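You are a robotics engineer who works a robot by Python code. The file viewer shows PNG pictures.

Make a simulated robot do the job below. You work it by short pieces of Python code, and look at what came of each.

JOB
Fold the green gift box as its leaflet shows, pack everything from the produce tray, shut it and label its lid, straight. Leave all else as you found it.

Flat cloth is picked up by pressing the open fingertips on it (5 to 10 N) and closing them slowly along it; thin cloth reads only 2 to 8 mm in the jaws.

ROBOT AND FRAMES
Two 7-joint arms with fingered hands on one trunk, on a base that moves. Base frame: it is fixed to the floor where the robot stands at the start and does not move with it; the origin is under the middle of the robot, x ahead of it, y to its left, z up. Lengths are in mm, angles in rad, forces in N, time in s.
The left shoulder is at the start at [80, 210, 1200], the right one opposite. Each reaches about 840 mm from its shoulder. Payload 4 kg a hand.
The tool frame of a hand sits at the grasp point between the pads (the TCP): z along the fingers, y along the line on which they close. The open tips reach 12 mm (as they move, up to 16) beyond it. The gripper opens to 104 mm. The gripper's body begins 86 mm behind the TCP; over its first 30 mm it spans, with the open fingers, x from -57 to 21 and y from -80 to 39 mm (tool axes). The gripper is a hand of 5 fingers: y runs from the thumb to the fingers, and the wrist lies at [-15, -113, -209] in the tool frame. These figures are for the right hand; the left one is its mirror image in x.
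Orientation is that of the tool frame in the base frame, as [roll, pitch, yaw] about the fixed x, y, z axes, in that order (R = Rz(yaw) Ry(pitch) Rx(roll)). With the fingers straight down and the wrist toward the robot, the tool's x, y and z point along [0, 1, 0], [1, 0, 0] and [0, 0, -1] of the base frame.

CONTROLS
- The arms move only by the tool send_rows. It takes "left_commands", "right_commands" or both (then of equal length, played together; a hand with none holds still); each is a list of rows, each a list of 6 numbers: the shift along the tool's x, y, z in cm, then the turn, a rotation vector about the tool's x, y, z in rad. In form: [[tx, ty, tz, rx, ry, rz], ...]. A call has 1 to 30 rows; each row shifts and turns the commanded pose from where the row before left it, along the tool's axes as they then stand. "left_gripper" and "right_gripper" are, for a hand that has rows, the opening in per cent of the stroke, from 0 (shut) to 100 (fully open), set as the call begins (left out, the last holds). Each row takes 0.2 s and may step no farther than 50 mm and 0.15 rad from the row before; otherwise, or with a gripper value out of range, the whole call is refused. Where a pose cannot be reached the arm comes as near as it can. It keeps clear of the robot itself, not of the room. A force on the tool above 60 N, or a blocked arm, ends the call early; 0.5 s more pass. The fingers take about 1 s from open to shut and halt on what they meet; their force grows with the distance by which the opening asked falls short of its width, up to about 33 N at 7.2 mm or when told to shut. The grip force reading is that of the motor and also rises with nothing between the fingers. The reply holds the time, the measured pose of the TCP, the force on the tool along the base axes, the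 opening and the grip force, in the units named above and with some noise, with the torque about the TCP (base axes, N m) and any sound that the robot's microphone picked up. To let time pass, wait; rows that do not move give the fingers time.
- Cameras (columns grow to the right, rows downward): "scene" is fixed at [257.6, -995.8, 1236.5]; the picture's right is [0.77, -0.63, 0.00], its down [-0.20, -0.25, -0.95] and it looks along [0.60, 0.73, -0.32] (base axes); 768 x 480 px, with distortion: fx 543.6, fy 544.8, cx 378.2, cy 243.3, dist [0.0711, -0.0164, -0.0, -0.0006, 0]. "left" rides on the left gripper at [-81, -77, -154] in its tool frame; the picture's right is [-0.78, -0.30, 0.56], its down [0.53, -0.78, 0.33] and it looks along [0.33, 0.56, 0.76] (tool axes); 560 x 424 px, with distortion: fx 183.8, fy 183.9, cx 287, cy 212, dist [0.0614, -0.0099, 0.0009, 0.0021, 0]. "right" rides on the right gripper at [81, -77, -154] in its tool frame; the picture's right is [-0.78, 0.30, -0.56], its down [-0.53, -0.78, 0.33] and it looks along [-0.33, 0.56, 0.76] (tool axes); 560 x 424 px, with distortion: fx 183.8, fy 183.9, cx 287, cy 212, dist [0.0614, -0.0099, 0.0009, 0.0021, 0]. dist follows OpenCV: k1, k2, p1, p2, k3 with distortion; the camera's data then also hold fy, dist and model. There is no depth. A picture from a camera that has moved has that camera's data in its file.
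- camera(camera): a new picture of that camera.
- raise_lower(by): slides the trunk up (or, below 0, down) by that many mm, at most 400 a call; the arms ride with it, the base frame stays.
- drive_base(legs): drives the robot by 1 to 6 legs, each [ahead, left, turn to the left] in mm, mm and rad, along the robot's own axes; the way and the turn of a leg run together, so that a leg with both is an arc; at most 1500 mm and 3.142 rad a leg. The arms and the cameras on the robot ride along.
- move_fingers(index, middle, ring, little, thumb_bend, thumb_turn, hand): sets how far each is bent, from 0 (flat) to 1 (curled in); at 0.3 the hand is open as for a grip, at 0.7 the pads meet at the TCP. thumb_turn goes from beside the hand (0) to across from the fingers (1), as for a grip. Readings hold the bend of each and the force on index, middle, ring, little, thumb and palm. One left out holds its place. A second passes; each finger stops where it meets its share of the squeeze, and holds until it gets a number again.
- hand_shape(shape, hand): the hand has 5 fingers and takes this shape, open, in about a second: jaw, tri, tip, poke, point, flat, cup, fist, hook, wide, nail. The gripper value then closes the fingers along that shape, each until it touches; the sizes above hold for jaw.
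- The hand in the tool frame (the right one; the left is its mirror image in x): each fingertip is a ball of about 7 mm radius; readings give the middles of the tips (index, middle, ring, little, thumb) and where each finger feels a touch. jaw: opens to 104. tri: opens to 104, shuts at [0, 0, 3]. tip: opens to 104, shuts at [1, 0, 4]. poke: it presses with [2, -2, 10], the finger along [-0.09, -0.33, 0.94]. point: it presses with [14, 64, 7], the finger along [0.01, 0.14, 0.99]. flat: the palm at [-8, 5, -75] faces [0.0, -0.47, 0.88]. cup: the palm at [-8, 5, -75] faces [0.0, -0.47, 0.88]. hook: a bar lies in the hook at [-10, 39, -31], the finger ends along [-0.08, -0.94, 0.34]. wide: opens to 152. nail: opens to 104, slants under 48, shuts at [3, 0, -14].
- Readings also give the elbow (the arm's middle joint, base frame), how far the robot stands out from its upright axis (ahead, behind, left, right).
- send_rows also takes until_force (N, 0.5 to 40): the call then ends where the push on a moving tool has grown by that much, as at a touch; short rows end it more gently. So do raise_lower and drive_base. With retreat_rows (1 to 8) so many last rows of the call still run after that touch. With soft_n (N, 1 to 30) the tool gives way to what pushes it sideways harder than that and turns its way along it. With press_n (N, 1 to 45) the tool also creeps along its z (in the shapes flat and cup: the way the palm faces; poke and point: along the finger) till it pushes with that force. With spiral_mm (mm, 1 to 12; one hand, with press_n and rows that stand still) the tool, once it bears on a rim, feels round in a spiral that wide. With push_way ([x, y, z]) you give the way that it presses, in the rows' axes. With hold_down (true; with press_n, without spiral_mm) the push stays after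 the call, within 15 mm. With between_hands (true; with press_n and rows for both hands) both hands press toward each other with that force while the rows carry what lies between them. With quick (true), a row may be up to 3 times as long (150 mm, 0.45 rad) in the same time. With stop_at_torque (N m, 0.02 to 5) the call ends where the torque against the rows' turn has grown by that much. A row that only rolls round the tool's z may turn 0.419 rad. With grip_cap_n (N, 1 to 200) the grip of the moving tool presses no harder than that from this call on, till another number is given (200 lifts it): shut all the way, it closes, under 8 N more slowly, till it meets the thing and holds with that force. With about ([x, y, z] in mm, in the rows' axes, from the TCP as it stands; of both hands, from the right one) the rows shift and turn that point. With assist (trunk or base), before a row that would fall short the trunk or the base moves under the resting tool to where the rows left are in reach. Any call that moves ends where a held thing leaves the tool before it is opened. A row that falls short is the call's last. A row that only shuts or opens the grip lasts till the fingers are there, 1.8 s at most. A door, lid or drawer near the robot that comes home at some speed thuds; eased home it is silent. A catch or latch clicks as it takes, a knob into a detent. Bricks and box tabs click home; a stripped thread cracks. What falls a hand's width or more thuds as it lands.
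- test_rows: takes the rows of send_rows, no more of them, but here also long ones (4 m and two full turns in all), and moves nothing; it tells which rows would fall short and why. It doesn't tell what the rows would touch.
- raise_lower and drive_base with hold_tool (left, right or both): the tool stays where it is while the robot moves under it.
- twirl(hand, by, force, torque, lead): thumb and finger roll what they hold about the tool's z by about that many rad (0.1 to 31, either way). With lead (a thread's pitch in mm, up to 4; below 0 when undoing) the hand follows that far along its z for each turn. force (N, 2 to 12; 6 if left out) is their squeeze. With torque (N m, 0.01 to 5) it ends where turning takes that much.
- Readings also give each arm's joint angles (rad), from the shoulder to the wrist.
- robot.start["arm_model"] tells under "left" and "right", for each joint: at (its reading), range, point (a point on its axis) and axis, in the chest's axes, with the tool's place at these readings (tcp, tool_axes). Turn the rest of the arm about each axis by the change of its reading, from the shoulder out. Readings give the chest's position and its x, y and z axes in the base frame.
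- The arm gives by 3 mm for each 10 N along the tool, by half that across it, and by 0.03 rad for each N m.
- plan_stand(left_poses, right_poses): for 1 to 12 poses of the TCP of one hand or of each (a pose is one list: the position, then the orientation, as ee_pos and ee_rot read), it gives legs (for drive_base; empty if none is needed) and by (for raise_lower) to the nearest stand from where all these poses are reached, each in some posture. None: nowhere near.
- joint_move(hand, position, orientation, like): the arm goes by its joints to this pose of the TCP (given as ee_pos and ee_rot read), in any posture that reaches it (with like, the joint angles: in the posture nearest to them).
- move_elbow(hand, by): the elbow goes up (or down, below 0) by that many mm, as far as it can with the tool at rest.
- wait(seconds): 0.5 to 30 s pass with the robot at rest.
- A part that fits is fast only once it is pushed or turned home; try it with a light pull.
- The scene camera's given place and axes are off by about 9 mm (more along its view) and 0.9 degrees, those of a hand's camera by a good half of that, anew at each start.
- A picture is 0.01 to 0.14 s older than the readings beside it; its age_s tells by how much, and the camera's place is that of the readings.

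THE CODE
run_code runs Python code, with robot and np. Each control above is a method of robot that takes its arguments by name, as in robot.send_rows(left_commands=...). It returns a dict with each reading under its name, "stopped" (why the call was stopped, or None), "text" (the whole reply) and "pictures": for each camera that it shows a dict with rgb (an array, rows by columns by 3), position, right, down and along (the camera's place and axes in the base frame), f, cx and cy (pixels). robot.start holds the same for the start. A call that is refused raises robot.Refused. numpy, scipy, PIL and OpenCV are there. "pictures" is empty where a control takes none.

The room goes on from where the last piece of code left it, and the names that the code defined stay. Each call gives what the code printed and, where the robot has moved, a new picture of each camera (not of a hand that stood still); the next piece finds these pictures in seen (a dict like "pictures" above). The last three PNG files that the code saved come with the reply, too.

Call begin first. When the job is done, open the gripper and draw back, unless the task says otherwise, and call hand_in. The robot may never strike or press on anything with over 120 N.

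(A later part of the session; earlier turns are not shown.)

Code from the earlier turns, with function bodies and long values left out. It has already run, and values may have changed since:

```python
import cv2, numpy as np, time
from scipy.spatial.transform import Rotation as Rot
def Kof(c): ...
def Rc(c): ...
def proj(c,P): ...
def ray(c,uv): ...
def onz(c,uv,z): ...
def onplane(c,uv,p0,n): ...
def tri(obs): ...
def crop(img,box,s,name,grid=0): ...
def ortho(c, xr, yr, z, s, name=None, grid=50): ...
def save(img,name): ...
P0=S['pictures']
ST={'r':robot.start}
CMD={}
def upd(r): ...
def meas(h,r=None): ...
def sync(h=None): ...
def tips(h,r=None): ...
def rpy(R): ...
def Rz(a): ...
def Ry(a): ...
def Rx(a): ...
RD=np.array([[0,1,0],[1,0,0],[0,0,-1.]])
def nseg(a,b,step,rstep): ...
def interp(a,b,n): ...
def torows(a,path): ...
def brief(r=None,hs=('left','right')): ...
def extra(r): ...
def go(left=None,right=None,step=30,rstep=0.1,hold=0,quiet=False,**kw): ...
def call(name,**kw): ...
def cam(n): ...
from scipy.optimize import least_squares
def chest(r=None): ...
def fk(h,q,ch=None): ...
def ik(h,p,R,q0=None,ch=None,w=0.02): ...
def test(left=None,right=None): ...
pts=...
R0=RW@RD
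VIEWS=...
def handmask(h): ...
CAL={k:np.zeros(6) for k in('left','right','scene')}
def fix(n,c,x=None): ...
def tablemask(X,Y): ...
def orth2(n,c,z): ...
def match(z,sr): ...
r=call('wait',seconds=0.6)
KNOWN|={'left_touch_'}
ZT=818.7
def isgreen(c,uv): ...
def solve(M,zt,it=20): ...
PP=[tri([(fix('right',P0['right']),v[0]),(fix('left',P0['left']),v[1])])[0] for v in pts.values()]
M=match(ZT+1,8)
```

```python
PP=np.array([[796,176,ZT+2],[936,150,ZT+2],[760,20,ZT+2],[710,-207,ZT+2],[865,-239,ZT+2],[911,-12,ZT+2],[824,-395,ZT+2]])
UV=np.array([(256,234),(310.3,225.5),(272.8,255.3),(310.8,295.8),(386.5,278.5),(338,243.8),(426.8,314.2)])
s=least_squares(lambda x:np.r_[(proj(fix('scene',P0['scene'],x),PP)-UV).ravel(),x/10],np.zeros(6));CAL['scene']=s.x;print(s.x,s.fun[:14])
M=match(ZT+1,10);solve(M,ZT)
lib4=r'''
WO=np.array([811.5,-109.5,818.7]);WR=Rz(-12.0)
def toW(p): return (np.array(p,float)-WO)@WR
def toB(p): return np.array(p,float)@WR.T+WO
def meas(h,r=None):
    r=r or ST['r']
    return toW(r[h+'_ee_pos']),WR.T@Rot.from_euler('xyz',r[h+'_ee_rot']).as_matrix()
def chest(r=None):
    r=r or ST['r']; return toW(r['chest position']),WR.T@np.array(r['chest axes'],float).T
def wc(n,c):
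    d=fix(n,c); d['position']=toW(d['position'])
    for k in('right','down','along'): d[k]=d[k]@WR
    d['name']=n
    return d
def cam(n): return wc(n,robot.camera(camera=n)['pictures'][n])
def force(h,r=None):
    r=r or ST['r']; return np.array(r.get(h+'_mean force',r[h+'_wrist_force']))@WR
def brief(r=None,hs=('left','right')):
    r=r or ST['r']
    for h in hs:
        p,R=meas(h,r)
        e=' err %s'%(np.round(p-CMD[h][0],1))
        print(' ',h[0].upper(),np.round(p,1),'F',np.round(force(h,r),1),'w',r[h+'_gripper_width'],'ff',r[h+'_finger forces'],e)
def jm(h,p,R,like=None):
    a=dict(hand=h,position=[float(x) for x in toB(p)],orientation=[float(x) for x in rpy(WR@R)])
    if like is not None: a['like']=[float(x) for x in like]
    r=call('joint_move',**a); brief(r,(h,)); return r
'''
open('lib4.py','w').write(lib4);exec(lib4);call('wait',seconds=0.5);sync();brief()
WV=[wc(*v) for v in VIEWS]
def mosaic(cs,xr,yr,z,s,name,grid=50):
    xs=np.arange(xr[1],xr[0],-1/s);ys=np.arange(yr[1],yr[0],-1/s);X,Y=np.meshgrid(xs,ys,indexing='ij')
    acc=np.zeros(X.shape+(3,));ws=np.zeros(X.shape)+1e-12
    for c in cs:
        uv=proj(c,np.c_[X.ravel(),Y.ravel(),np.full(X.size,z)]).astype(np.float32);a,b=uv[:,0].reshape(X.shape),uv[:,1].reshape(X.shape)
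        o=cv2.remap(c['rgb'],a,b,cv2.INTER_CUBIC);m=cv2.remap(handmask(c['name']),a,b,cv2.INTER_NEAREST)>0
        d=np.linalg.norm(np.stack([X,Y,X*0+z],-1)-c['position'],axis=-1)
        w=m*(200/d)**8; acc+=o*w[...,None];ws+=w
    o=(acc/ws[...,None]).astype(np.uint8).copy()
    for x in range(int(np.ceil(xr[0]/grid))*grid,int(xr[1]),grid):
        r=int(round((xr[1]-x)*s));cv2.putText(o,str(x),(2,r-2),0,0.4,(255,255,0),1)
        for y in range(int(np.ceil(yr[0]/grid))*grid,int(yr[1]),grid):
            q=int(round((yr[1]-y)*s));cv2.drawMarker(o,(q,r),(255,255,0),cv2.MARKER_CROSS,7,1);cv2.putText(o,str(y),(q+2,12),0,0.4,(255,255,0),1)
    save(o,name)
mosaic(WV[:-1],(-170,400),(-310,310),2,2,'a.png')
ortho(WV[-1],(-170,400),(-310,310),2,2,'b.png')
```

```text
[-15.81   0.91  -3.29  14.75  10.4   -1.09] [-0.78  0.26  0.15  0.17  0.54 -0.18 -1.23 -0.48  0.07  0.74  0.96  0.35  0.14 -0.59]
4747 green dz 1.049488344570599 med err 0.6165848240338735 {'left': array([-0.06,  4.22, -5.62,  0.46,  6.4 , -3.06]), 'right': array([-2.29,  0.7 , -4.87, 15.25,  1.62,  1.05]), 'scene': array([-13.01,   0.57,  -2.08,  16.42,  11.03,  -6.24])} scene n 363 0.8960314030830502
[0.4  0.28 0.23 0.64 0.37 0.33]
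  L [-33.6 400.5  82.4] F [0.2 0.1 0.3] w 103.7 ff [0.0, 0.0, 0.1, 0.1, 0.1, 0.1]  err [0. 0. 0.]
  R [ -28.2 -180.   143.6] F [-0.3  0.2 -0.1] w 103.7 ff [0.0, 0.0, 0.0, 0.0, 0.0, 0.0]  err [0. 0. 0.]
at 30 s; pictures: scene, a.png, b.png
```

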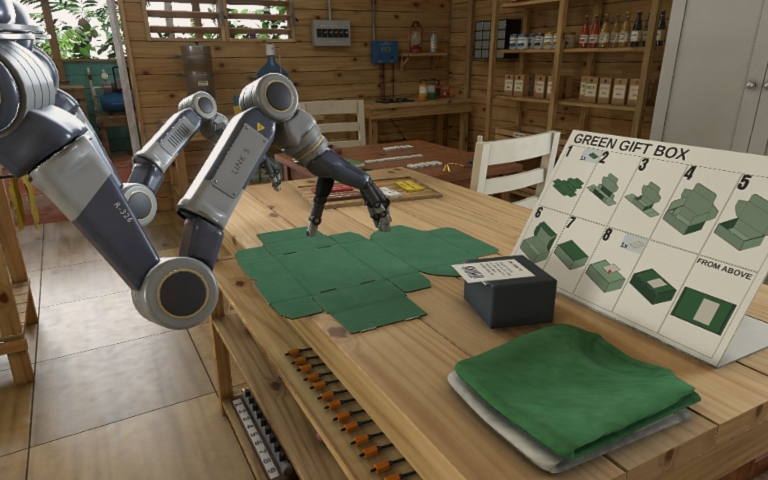

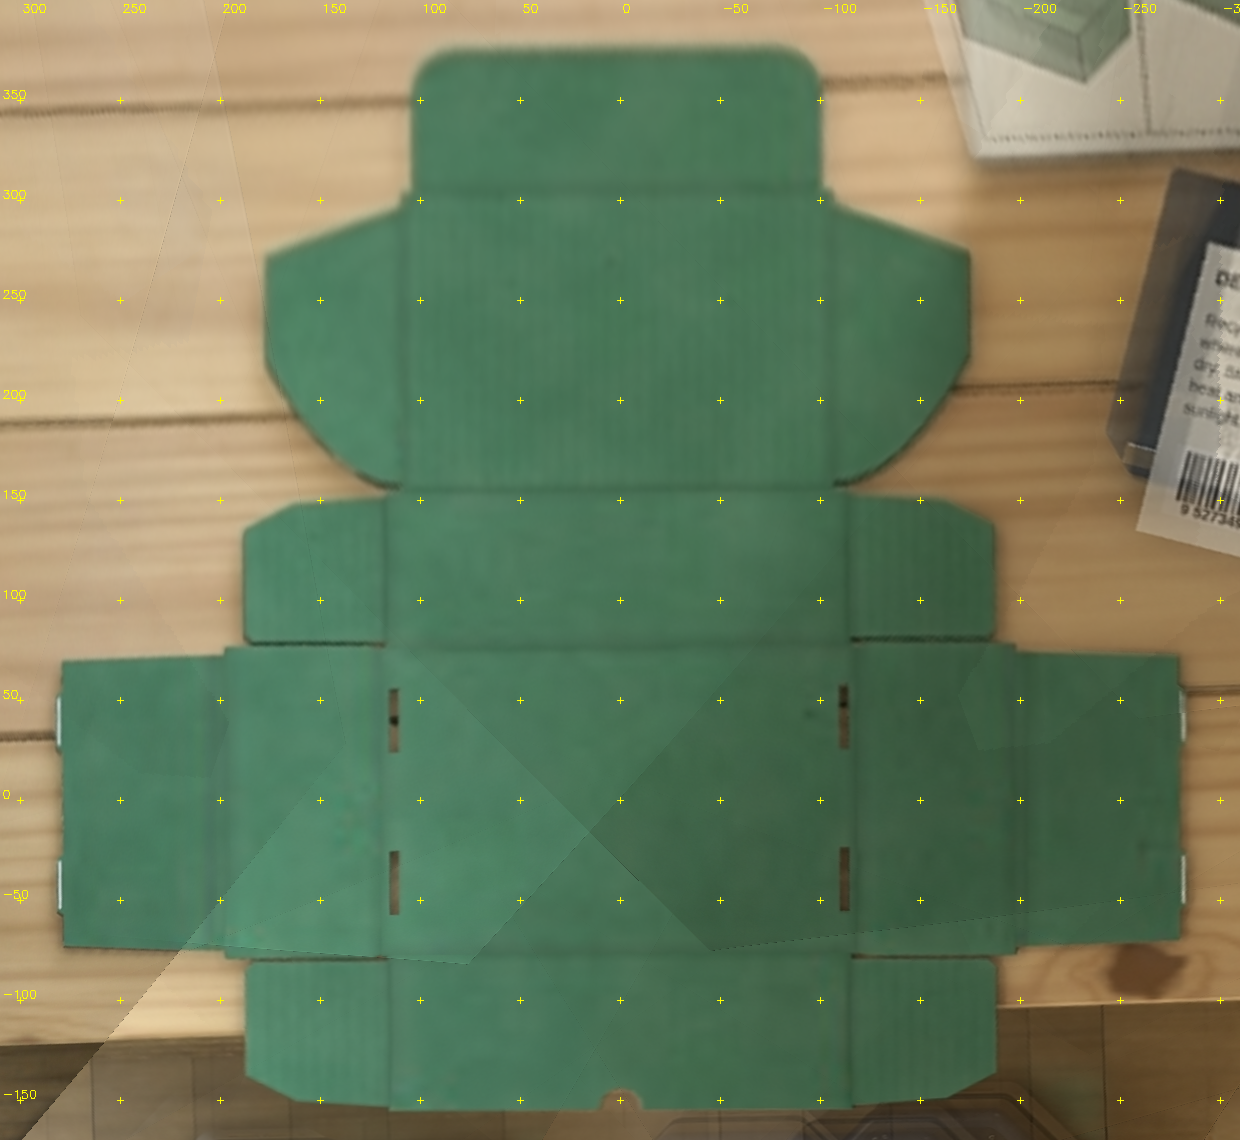

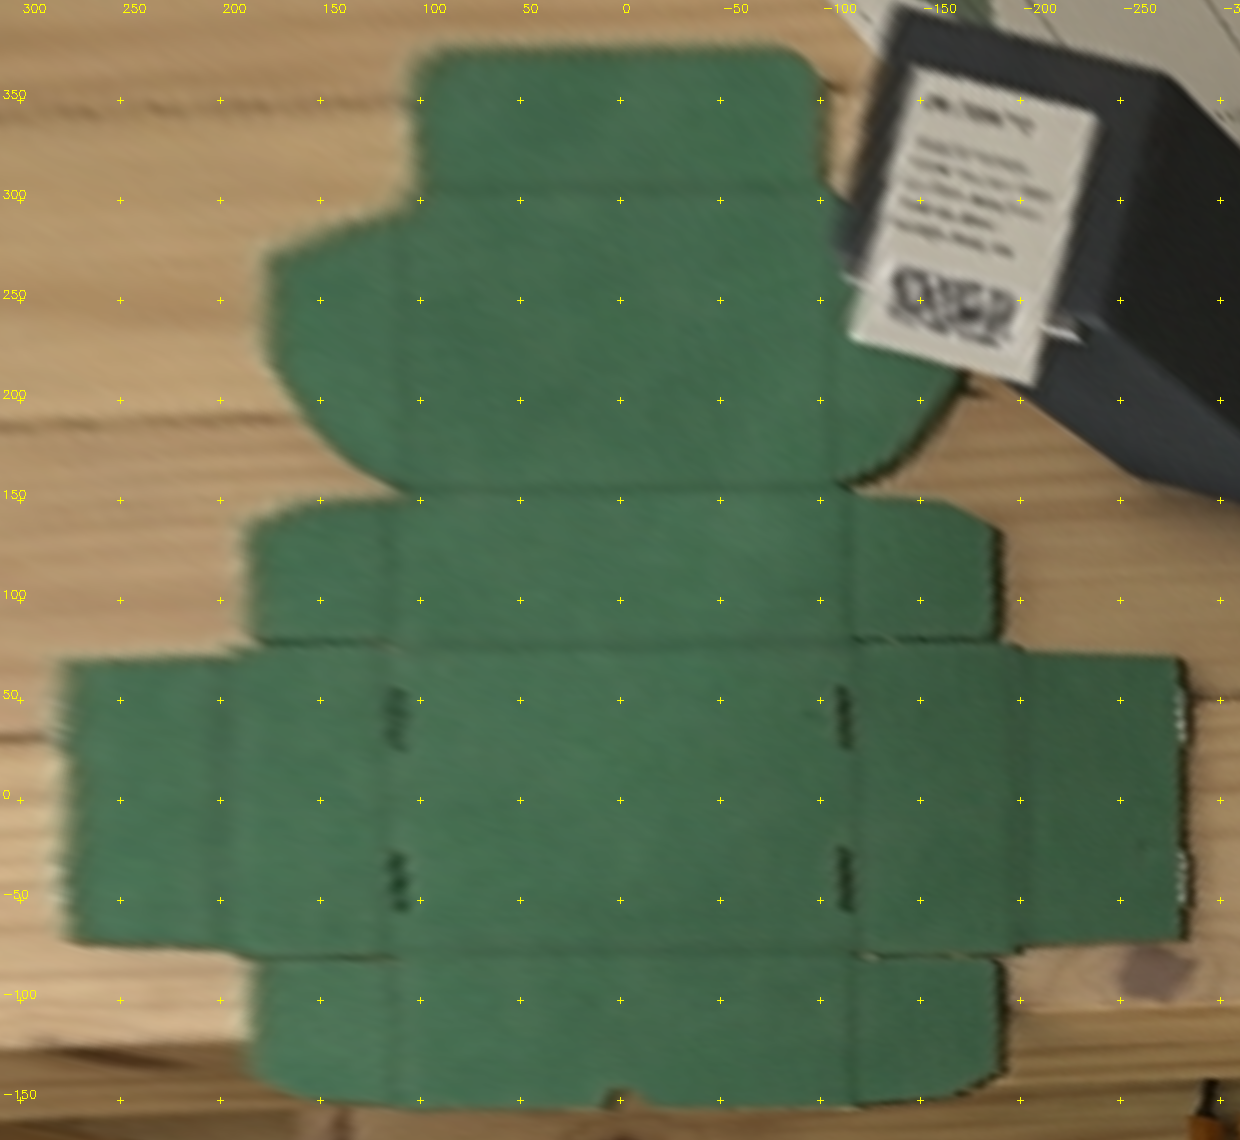

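```python
go(right=(np.array([-40,-300,170.]),RD),left=(np.array([-30,300,150.]),RD))
ims=[]
def sc_crop(c,P,w=80,s=3):
    u,v=proj(c,P)[0].astype(int); u=np.clip(u,w,768-w);v=np.clip(v,w,480-w)
    return crop(c,(u-w,v-w,u+w,v+w),s,None)
for sh in ['jaw','poke','point','flat','hook','tip','nail','wide']:
    r=call('hand_shape',shape=sh,hand='right')
    print(sh,r['right_bend'],r['right_fingertips'])
    im=sc_crop(cam('scene'),meas('right')[0]+[-15,0,60],70,2.5);cv2.putText(im,sh,(5,20),0,0.7,(255,255,0),2);ims.append(im)
save(np.vstack([np.hstack(ims[:4]),np.hstack(ims[4:])]),'a.png')
call('hand_shape',shape='jaw',hand='right')
FT={}
for b in [0,0.15,0.3,0.45,0.6,0.7,0.85,1.0]:
    r=call('move_fingers',index=b,middle=b,ring=b,little=b,thumb_bend=0.1,thumb_turn=0.97,hand='right');FT[b]=r['right_fingertips'];print(b,r['right_bend'],r['right_fingertips'])
call('move_fingers',index=.1,middle=.1,ring=.1,little=.1,hand='right')
TT={}
for tt in[0.97,0.5,0]:
  for b in [0,0.3,0.5,0.7,1.0]:
    r=call('move_fingers',thumb_bend=b,thumb_turn=tt,hand='right');TT[(tt,b)]=r['right_fingertips'][4];print(tt,b,r['right_bend'][4:],r['right_fingertips'][4])
call('hand_shape',shape='jaw',hand='right')
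```

```text
L [-30.3 300.3 149.4] F [-0.3  0.   1.2] w 103.7 ff [0.0, 0.0, 0.0, 0.0, 0.1, 0.0]  err [-0.3  0.3 -0.6]
  R [ -40.2 -300.1  168.1] F [-0.4  0.2  0.4] w 103.7 ff [0.1, 0.0, 0.0, 0.0, 0.1, 0.0]  err [-0.2 -0.1 -1.9]
jaw [0.3, 0.3, 0.3, 0.3, 0.3, 0.97] [[5.9, 58.3, 3.0], [-10.8, 59.3, 4.6], [-27.8, 59.2, 0.4], [-42.7, 57.4, -19.1], [-0.5, -59.0, 2.2]]
poke [0.7, 0.9, 0.93, 0.93, 1.0, 0.94] [[2.5, 4.4, 3.6], [-9.2, -2.9, -41.6], [-25.0, -7.1, -52.4], [-38.1, -9.1, -57.2], [11.0, 0.3, -37.6]]
point [0.27, 0.98, 0.98, 0.97, 1.0, 0.64] [[13.5, 65.1, 0.1], [-10.3, -8.1, -54.4], [-25.3, -10.4, -59.6], [-38.6, -11.5, -64.2], [19.4, 34.0, -27.2]]
flat [0.03, 0.06, 0.08, 0.13, 0.34, 0.15] [[12.2, 93.4, -22.2], [-11.2, 99.0, -12.7], [-32.1, 89.2, -15.2], [-56.5, 67.9, -28.5], [42.4, 56.2, -46.7]]
hook [0.57, 0.48, 0.56, 0.61, 0.78, 0.15] [[8.0, 34.0, -16.4], [-11.1, 39.6, -7.2], [-28.0, 32.9, -13.9], [-48.0, 25.9, -27.7], [48.0, 48.9, -42.3]]
tip [0.31, 0.9, 0.92, 0.93, 0.32, 0.91] [[-0.5, 57.2, 2.8], [-9.7, -1.2, -43.6], [-25.5, -6.1, -51.4], [-37.4, -6.8, -57.5], [8.9, -54.6, 2.4]]
nail [0.31, 0.93, 0.95, 0.96, 0.35, 0.97] [[0.5, 56.3, 3.1], [-9.0, -3.3, -46.7], [-24.8, -6.9, -55.2], [-35.9, -7.8, -61.5], [0.5, -58.6, 1.6]]
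wide [0.14, 0.17, 0.2, 0.13, 0.01, 1.0] [[5.7, 81.9, -13.9], [-11.4, 80.8, -12.0], [-28.2, 74.6, -10.9], [-46.8, 68.1, -28.5], [1.4, -83.0, -14.0]]
0 [0.08, 0.02, 0.0, 0.07, 0.14, 0.93] [[10.8, 86.0, -13.6], [-11.0, 104.7, -17.1], [-33.6, 98.1, -24.2], [-51.8, 72.2, -30.4], [6.5, -73.7, -3.4]]
0.15 [0.15, 0.1, 0.15, 0.15, 0.13, 0.93] [[8.7, 79.3, -7.3], [-11.6, 91.4, -6.0], [-30.6, 79.7, -9.3], [-48.8, 67.1, -26.2], [6.4, -74.3, -4.8]]
0.3 [0.3, 0.3, 0.3, 0.31, 0.12, 0.93] [[5.5, 58.6, 2.6], [-11.2, 59.5, 4.1], [-26.7, 59.5, 0.4], [-42.7, 55.2, -17.9], [6.4, -74.3, -4.8]]
0.45 [0.43, 0.45, 0.45, 0.44, 0.11, 0.93] [[5.9, 42.1, 3.9], [-10.7, 40.2, 4.2], [-27.4, 39.7, 0.4], [-42.3, 42.0, -12.0], [6.4, -74.3, -4.8]]
0.6 [0.59, 0.6, 0.6, 0.48, 0.11, 0.93] [[6.4, 21.6, 4.3], [-11.2, 19.6, 4.0], [-28.5, 21.1, 0.1], [-47.0, 37.2, -11.4], [6.4, -74.3, -4.8]]
0.7 [0.7, 0.7, 0.7, 0.69, 0.1, 0.93] [[6.4, 7.6, 3.8], [-10.5, 7.0, 4.1], [-28.3, 8.5, 0.3], [-42.7, 9.7, -12.4], [6.4, -74.3, -4.8]]
0.85 [0.79, 0.82, 0.83, 0.81, 0.1, 0.93] [[4.4, -10.5, -10.4], [-9.8, -13.0, -21.2], [-24.6, -16.1, -25.3], [-34.9, -11.2, -28.0], [6.4, -74.3, -4.8]]
1.0 [0.89, 0.96, 0.96, 0.93, 0.1, 0.93] [[4.6, -18.5, -34.6], [-10.0, -14.0, -50.1], [-23.8, -16.2, -56.6], [-33.7, -18.1, -55.3], [6.4, -74.3, -4.8]]
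0.97 0 [0.0, 0.93] [7.0, -79.7, -6.6]
0.97 0.3 [0.25, 0.96] [5.8, -61.1, 0.3]
0.97 0.5 [0.33, 1.0] [3.2, -46.6, 3.8]
0.97 0.7 [0.79, 1.0] [3.1, -17.9, 6.0]
0.97 1.0 [1.0, 0.63] [15.9, 31.6, -25.3]
0.5 0 [0.04, 0.42] [72.0, -66.8, -28.1]
0.5 0.3 [0.31, 0.51] [71.3, -55.9, -21.3]
0.5 0.5 [0.17, 0.61] [70.3, -41.5, -17.8]
0.5 0.7 [0.74, 0.53] [59.5, -6.9, -12.1]
0.5 1.0 [0.99, 0.27] [32.0, 38.1, -40.7]
0 0 [0.26, 0.01] [107.1, -36.9, -84.6]
0 0.3 [0.34, 0.03] [108.1, -27.9, -80.1]
0 0.5 [0.4, 0.11] [101.1, -5.7, -72.4]
0 0.7 [0.34, 0.13] [92.8, 14.5, -63.6]
0 1.0 [1.0, 0.24] [44.7, 43.3, -51.7]
at 71 s; pictures: scene, right, left, a.png
```

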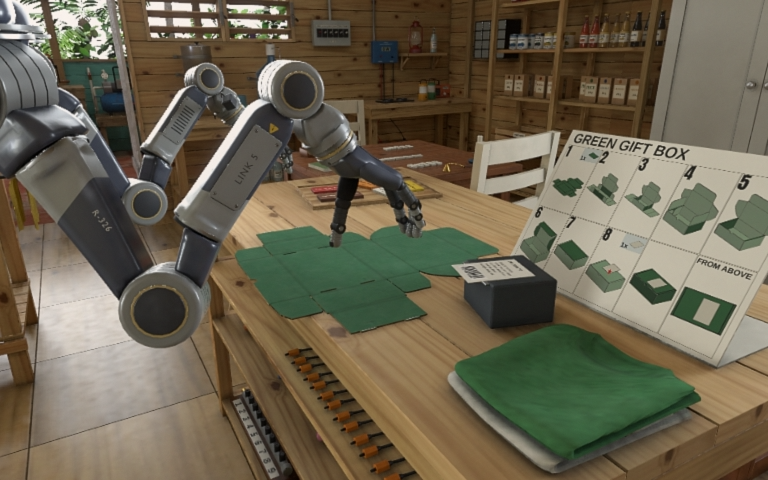

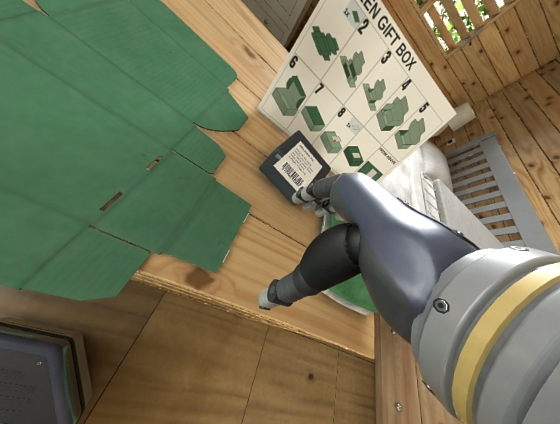

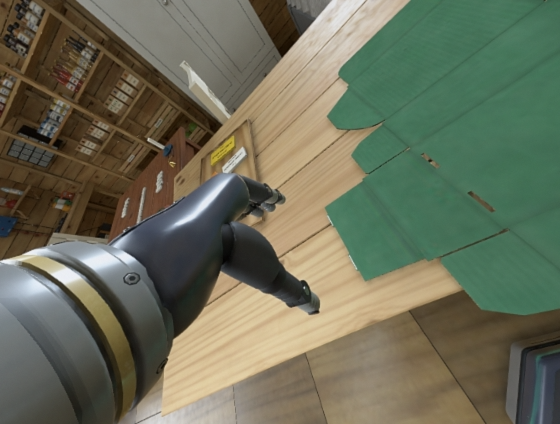

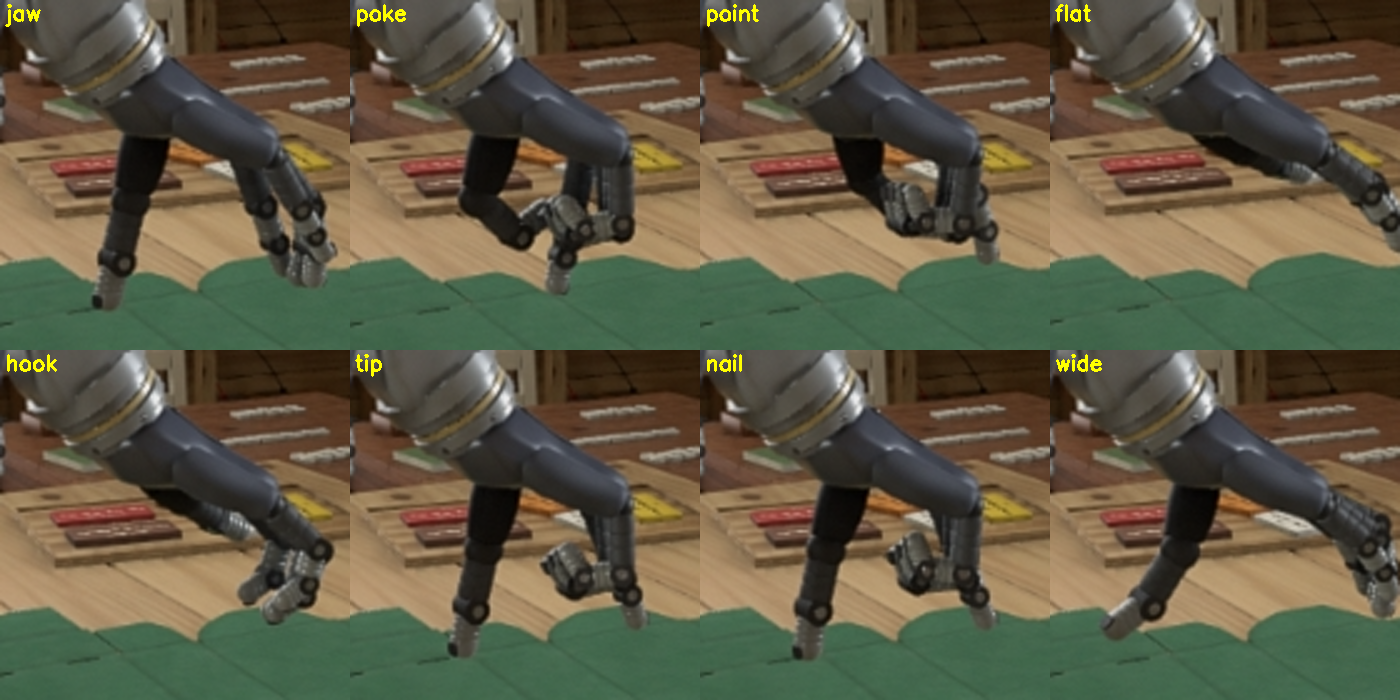

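```python
def strip(c,xr,yr,z,s):
    return ortho(c,xr,yr,z,s,None,0)
cl=wc('left',seen['left']);cr=wc('right',seen['right'])
out=[]
for c,yr in((cl,(95,295)),(cr,(-295,-95))):
    o=ortho(c,(-90,90),yr,1.5,3.5,None,0).astype(float)
    g=o[...,1];lo,hi=np.percentile(g[100:-100,100:-100],[1,99]);g=np.clip((g-lo)/(hi-lo)*200+20,0,255).astype(np.uint8)
    g=cv2.cvtColor(g,cv2.COLOR_GRAY2RGB)
    for y in range(int(np.ceil(yr[0]/10))*10,yr[1],10):
        q=int((yr[1]-y)*3.5);cv2.line(g,(q,0),(q,10),(255,0,0),1)
        if y%20==0: cv2.putText(g,str(y),(q-12,22),0,0.4,(255,0,0),1)
    out.append(g)
save(np.hstack(out),'a.png')
crop(seen['left'],(310,180,400,300),8,'b.png')
```

```text
at 71 s; pictures: a.png, b.png
```

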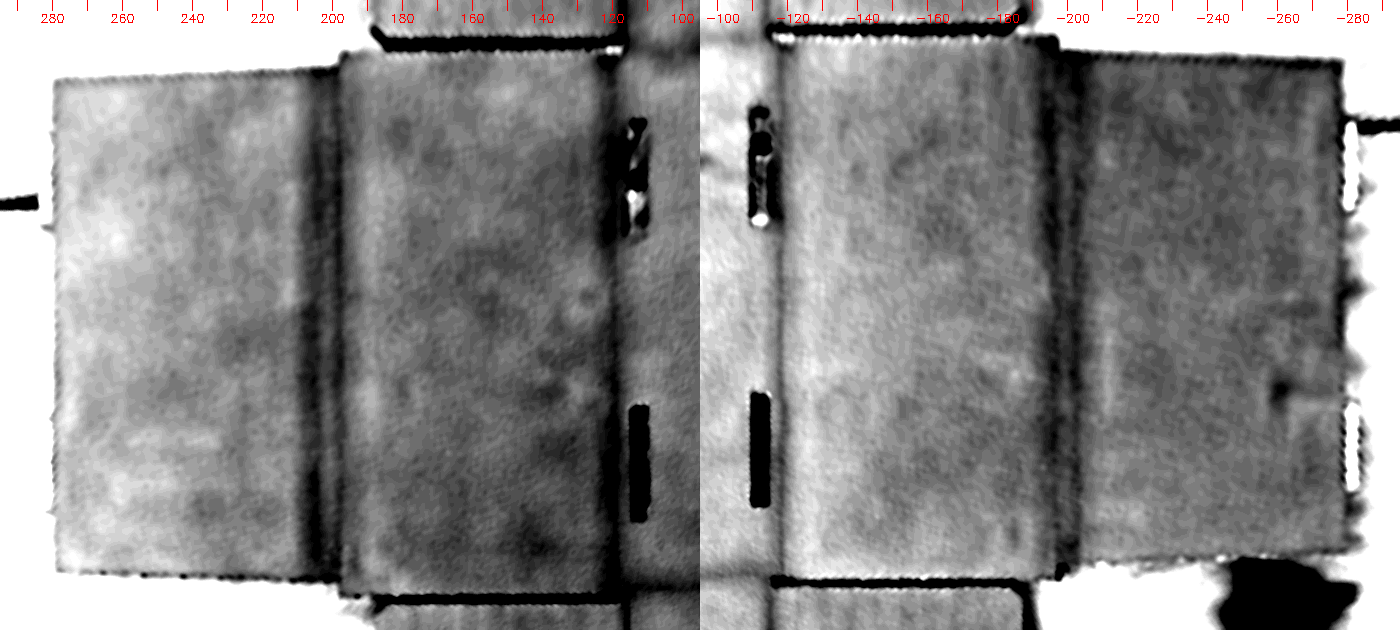

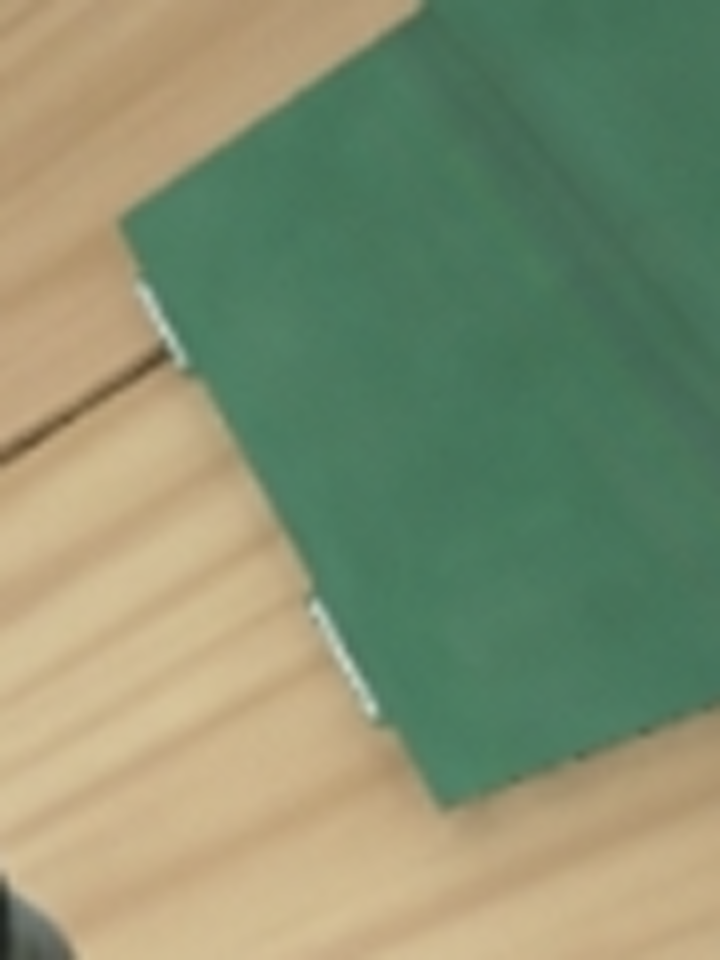

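```python
lib5=r'''
def mir(P): return [(x,-y) for x,y in P]
_ear=[(80,115.5),(153,115.5),(150,163),(136,187.5),(83,187.5),(80,185)]
_wing=[(157,107.5),(297,107.5),(272,176),(222,176),(195,161),(172,141),(160,123)]
PAN={'base':(None,None,None,[(-77.5,-118.5),(77.5,-118.5),(77.5,118.5),(-77.5,118.5)]),
'F':('base',(-77.5,0),(0,1),[(-77.5,-115.5),(-155,-115.5),(-155,-11),(-148,-8),(-145,0),(-148,8),(-155,11),(-155,115.5),(-77.5,115.5)]),
'B':('base',(77.5,0),(0,-1),[(77.5,-115.5),(156,-115.5),(156,115.5),(77.5,115.5)]),
'eFL':('F',(0,115.5),(1,0),[(-x,y) for x,y in _ear]),'eFR':('F',(0,-115.5),(-1,0),[(-x,-y) for x,y in _ear]),
'eBL':('B',(0,115.5),(1,0),_ear),'eBR':('B',(0,-115.5),(-1,0),mir(_ear)),
'lid':('B',(156,0),(0,-1),[(156,-107.5),(305,-107.5),(305,107.5),(156,107.5)]),
'wL':('lid',(0,107.5),(1,0),_wing),'wR':('lid',(0,-107.5),(-1,0),mir(_wing)),
'T':('lid',(305,0),(0,-1),[(305,-102.5),(355,-102.5),(370,-96),(377,-80),(377,80),(370,96),(355,102.5),(305,102.5)])}
for s_,n_ in((1,'L'),(-1,'R')):
    PAN['s'+n_]=('base',(0,118.5*s_),(s_,0),[(-77.5,118.5*s_),(77.5,118.5*s_),(77.5,197*s_),(-77.5,197*s_)])
    PAN['p'+n_]=('s'+n_,(0,197*s_),(s_,0),[(-73.5,197*s_),(73.5,197*s_),(73.5,203*s_),(-73.5,203*s_)])
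    PAN['i'+n_]=('p'+n_,(0,203*s_),(s_,0),[(-73.5,203*s_),(73.5,203*s_),(71,279*s_),(-71,279*s_)])
BX={k:0. for k in PAN if k!='base'};BX.update(x=0.,y=0.,yaw=0.3,z=1.,pitch=0.,roll=0.)
def frames(b=None,**kw):
    b=dict(b or BX);b.update(kw)
    for n_ in 'LR':
        if 'r'+n_ in b: b['p'+n_]=b['i'+n_]=b['r'+n_]/2
    T={'base':(Rz(b['yaw'])@Ry(b['pitch'])@Rx(b['roll']),np.array([b['x'],b['y'],b['z']]))}
    for k,(par,p,a,poly) in PAN.items():
        if par is None: continue
        R,t=T[par];p=np.array([p[0],p[1],0.]);Ri=Rot.from_rotvec(np.array([a[0],a[1],0.])*np.radians(b[k])).as_matrix()
        T[k]=(R@Ri,R@(p-Ri@p)+t)
    return T
BX['rL']=0.;BX['rR']=0.
def pp(k,x,y,z=0,b=None,**kw):
    R,t=frames(b,**kw)[k];return R@np.array([x,y,z],float)+t
def polys(b=None,**kw):
    T=frames(b,**kw);return {k:np.c_[np.array(PAN[k][3],float),np.zeros(len(PAN[k][3]))]@T[k][0].T+T[k][1] for k in PAN}
def dens(P,d=6):
    o=[]
    for a,b in zip(P,np.roll(P,-1,0)):
        n=max(1,int(np.linalg.norm(b-a)/d));o+=[a+(b-a)*i/n for i in range(n)]
    return np.array(o)
def hidden(c,P,T,skip=None):
    hid=np.zeros(len(P),bool)
    from matplotlib.path import Path
    return hid
def inpoly(Q,poly):
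    poly=np.array(poly,float);x,y=Q[:,0],Q[:,1];ins=np.zeros(len(Q),bool)
    for (x1,y1),(x2,y2) in zip(poly,np.roll(poly,-1,0)):
        if y1!=y2: ins^=((y1>y)!=(y2>y))&(x<(x2-x1)*(y-y1)/(y2-y1)+x1)
    return ins
def hidden(c,P,T,skip=None):
    hid=np.zeros(len(P),bool)
    for k in PAN:
        if k==skip: continue
        R,t=T[k];o=(c['position']-t)@R;Q=(P-t)@R
        cr=(o[2]*Q[:,2]<0)&(np.abs(Q[:,2])>1.0)
        if not cr.any(): continue
        s=o[2]/(o[2]-Q[cr,2]);X=o+(Q[cr]-o)*s[:,None]
        hid[np.where(cr)[0][inpoly(X,PAN[k][3])]]=True
    return hid
def overlay(c,b=None,s=2,box=None,name=None,col=(255,0,255),marks=(),draw=True,gain=1.0,**kw):
    T=frames(b,**kw);PS=polys(b,**kw);H,W=c['rgb'].shape[:2]
    if box is None:
        uv=proj(c,np.vstack([dens(p,20) for p in PS.values()]));uv=uv[uv[:,0]>-1e3]
        box=(int(max(0,uv[:,0].min()-25)),int(max(0,uv[:,1].min()-25)),int(min(W,uv[:,0].max()+25)),int(min(H,uv[:,1].max()+25)))
    im=crop(np.clip(c['rgb']*gain,0,255).astype(np.uint8),box,s,None,20)
    if draw:
      for k,P in PS.items():
        D=dens(P,5);D=D[~hidden(c,D,T,k)]
        if not len(D): continue
        for u,v in (proj(c,D)-box[:2]+.5)*s:
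            if 0<=u<im.shape[1] and 0<=v<im.shape[0]: im[int(v):int(v)+2,int(u):int(u)+2]=col
    for m in marks:
        u,v=(proj(c,m)[0]-box[:2]+.5)*s;cv2.circle(im,(int(u),int(v)),4,(0,255,255),1)
    if name: save(im,name)
    return im
def look(ns=('scene','right','left')):
    global C
    C={n:cam(n) for n in ns};return C
'''
open('lib5.py','w').write(lib5);exec(lib5)
RL=Rz(-60)@RD@Rx(1.3)
print((np.array(ST['r']['left_fingertips'])@RL.T))
test(left=[(np.array([15,35,80.]),RL),(np.array([15,35,14.]),RL)])
Rf=Rz(10)@Ry(-20)@RD
tipF=np.array([-11.2,99,-12.7])
def at(tp,R,off): return (np.array(tp,float)-R@np.array(off,float),R)
test(right=[at((-200,-150,120),Rf,tipF),at((-190,-55,-25),Rf,tipF),at((-137,-55,-25),Rf,tipF),at((-60,-55,55),Rf,tipF)])
for tp in[(-190,-55,-25),(-60,-55,55)]:
    q,e1,e2=ik('right',*at(tp,Rf,tipF));print(q,e1,e2,fk('right',q)[2][[1,3,5]])
```

```text
[[ 23.86 -52.53  -3.8 ]
 [ 39.26 -45.21  -5.84]
 [ 54.01 -37.15  -1.44]
 [ 65.64 -28.29  17.7 ]
 [-29.46  51.03  -0.16]]
TEST every row is in reach
left fingertips at the last pose, as now bent (base frame): [[844.0, -134.0, 828.0], [860.0, -130.0, 827.0], [877.0, -126.0, 831.0], [890.0, -119.0, 850.0], [814.0, -21.0, 832.0]]
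TEST right hand would fall short: row 1, 2, 3, 4 (row 1: the arm would meet the robot's body; short by 108.0 mm and 0.14 rad; another posture of the arm reaches the last pose; with assist the robot looks for a place from which the rows are in reach)
right fingertips at the last pose, as now bent (base frame): [[709.0, -133.0, 845.0], [710.0, -150.0, 844.0], [709.0, -167.0, 848.0], [698.0, -181.0, 865.0], [599.0, -135.0, 805.0]]
[-0.48 -0.69 -0.37  1.9  -1.28 -0.67  1.35] 0.020618492194364228 0.00023061947357740466 [[-466.47 -219.55  381.06]
 [-643.98 -324.14  162.  ]
 [-452.15 -105.05   87.05]]
[ 0.23 -0.41 -0.63  2.03 -0.47 -0.71  0.27] 0.010914195450014487 0.00011168265989706414 [[-466.54 -219.53  381.06]
 [-601.24 -202.93  112.71]
 [-322.13 -105.15  167.06]]
at 73 s; pictures: scene
```

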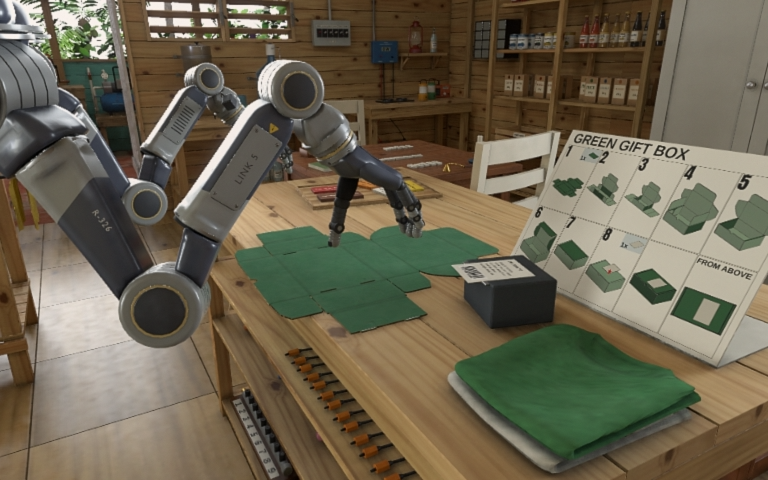

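```python
RL=Rz(-60)@RD@Rx(-1.3)
print((np.array(ST['r']['left_fingertips'])@RL.T))
for yw in (35,50):
    Rf=Rz(yw)@Ry(-20)@RD
    test(right=[at((-140,-150,130),Rf,tipF),at((-195,-70,60),Rf,tipF),at((-195,-70,-25),Rf,tipF),at((-140,-30,-25),Rf,tipF),at((-60,-30,55),Rf,tipF)])
```

```text
[[ 23.92 -52.63  -1.19]
 [ 39.37 -45.38  -3.16]
 [ 54.02 -37.16   1.24]
 [ 65.21 -27.54  20.29]
 [-29.43  50.97  -2.84]]
TEST every row is in reach
right fingertips at the last pose, as now bent (base frame): [[710.0, -124.0, 845.0], [718.0, -139.0, 844.0], [724.0, -155.0, 848.0], [720.0, -173.0, 865.0], [611.0, -172.0, 805.0]]
TEST every row is in reach
right fingertips at the last pose, as now bent (base frame): [[710.0, -133.0, 845.0], [722.0, -146.0, 844.0], [732.0, -160.0, 848.0], [733.0, -178.0, 865.0], [627.0, -206.0, 805.0]]
at 75 s; pictures: scene
```

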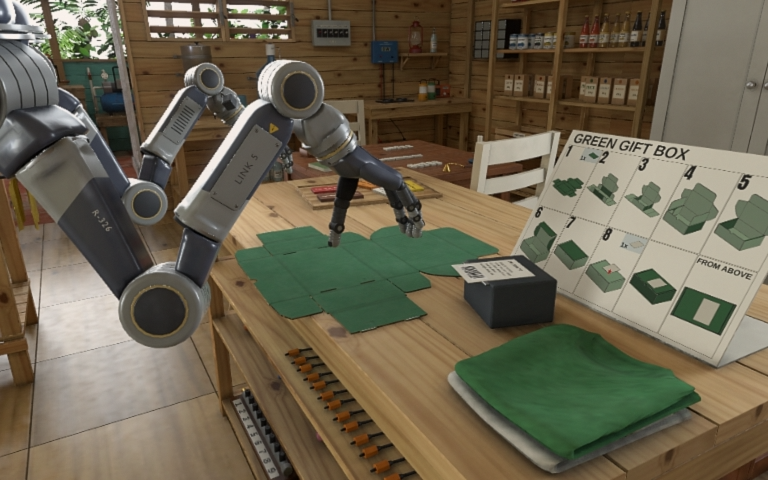

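```python
call('hand_shape',shape='flat',hand='right')
Rf=Rz(35)@Ry(-20)@RD
go(right=[at((-140,-190,130),Rf,tipF),at((-195,-70,60),Rf,tipF)])
go(left=[(np.array([15,35,90.]),RL),(np.array([15,35,18.]),RL)])
go(left=(np.array([15,35,5.]),RL),step=2,until_force=3)
r=go(left=CMD['left'],hold=5,press_n=8,hold_down=True)
print(tips('left'))
go(right=[at((-195,-70,-28),Rf,tipF),at((-140,-35,-28),Rf,tipF)],step=20)
print(tips('right'))
look();overlay(C['scene'],s=3,name='a.png')
```

```text
R [-272.7 -111.9   14.1] F [-0.3  0.   0.5] w 0.0 ff [0.0, 0.0, 0.0, 0.1, 0.1, 0.1]  err [ 1.4 -0.2 -0.1]
  L [12.8 36.1 19.3] F [ 0.1 -0.4 -0.8] w 103.7 ff [0.0, 0.1, 0.0, 0.0, 0.1, 0.0]  err [-2.2  1.1  1.3]
   >> STOP:stopped in row 4 (left hand): the force on the tool changed by as much as was asked; the commanded pose now lies on the row's line, as far along as the tool got | left_touch: [-, -, -, -, [0.2, -60.0, 9.1]] | stopped in row 4 (left hand): the force on the tool changed by as much as was asked; the commanded pose now lies on the row's line, as far along as the tool got
  L [12.4 36.1 14.2] F [-0.2 -1.1 -0.5] w 103.9 ff [0.1, 0.1, 0.1, 0.0, 0.5, 0.0]  err [0. 0. 0.]
   >> left_still pressing with: 8 | left_touch: [-, [9.2, 60.9, 11.7], -, -, [0.2, -59.4, 8.6]]
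  L [13.4 35.2 14.3] F [-1.3  0.3  6.3] w 99.0 ff [0.1, 6.1, 0.1, 0.0, 2.0, 0.0]  err [0. 0. 0.]
[[ 37.51 -17.4   13.65]
 [ 52.95 -10.1   11.78]
 [ 67.53  -1.79  16.27]
 [ 78.5    7.98  35.36]
 [-16.26  86.66  11.16]]
   >> left_still pressing with: 8 | left_touch: [-, [8.7, 62.7, 11.4], -, -, [0.0, -58.4, 7.8]]
  R [-219.3  -78.3  -74.4] F [-0.7 -0.4 -0.2] w 0.0 ff [0.0, 0.0, 0.1, 0.1, 0.1, 0.0]  err [-0.2 -1.6 -0.6]
[[-159.96  -23.86  -22.49]
 [-137.38  -34.41  -20.13]
 [-131.41  -57.59  -17.5 ]
 [-138.29  -88.81  -14.53]
 [-213.01  -24.45  -11.56]]
at 90 s; pictures: scene, right, left, a.png
```

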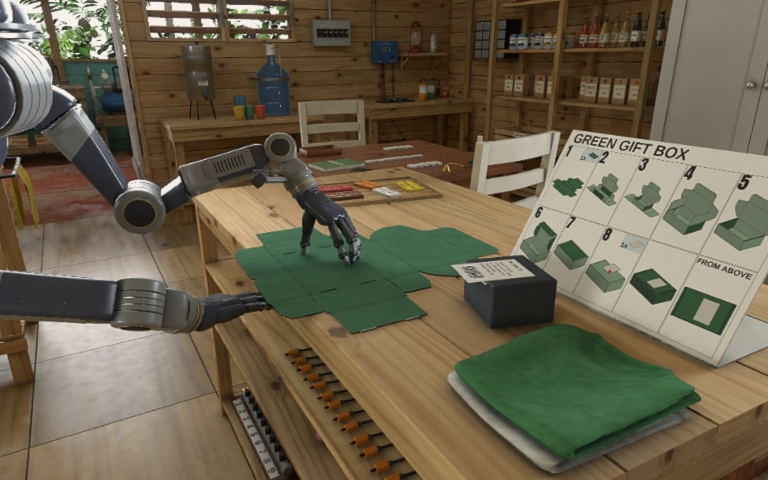

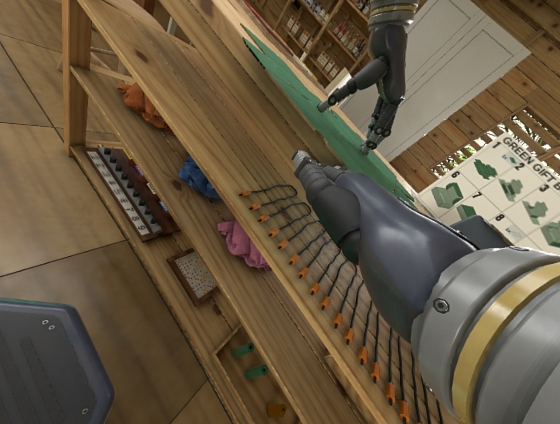

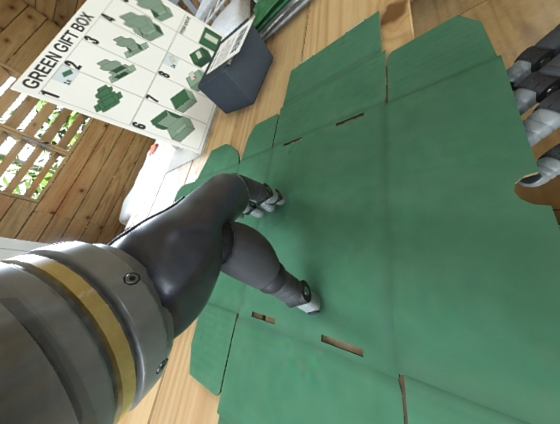

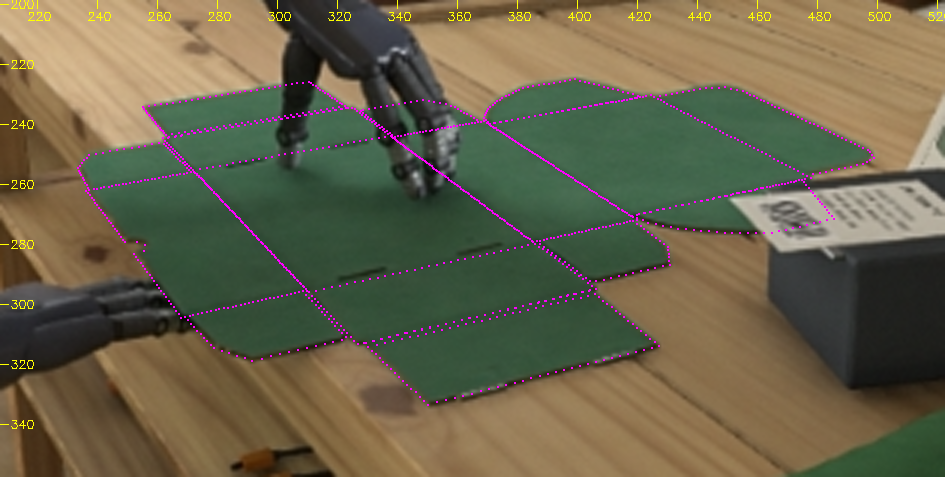

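```python
KNOWN|={'left_still pressing with','right_still pressing with'}
def extra(r):
    out=[]
    if r.get('stopped'): out.append('STOP:'+str(r['stopped'])[:110])
    for l in r['text'].split('\n'):
        k=l.split(':')[0]
        if k in KNOWN or k.startswith('at ') or k.startswith('stopped in'): continue
        if l.strip(): out.append(l)
    if out: print('   >>',' | '.join(out))
BX['z']=2.0
def tipoff(h,i): return np.array(ST['r'][h+'_fingertips'][i])
off=tipoff('right',2)
def fpath(ths,rho=56,y=-58,R=Rf): return [at(pp('F',-77.5-rho,y,-9.5,F=t),R,off) for t in ths]
go(right=fpath([0,10,20,30,40,50]),step=8,hold=3)
a=overlay(cam('scene'),s=4,box=(220,200,380,340),F=50)
go(right=fpath([40,30,20,10,0]),step=8,hold=5)
b=overlay(cam('scene'),s=4,box=(220,200,380,340),F=25)
save(np.hstack([a,b]),'a.png')
```

```text
>> left_touch: [-, [6.7, 62.6, 10.6], -, -, [-2.2, -63.7, 7.3]] | right_touch: [-, -, [-35.4, 92.6, -43.5], -, -]
  R [-208.5  -81.   -18.4] F [-2.7 -1.3 -3.9] w 0.0 ff [0.0, 0.0, 4.4, 0.0, 0.0, 0.0]  err [-0.2 -1.6 -0.3]
   >> left_touch: [-, [8.9, 62.9, 11.5], -, -, [-3.3, -61.8, 8.0]]
  R [-219.5  -79.2  -63.5] F [0.1 0.1 0. ] w 0.0 ff [0.0, 0.0, 0.0, 0.0, 0.0, 0.0]  err [1.5 0.3 0.9]
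at 98 s; pictures: scene, right, left, a.png
```

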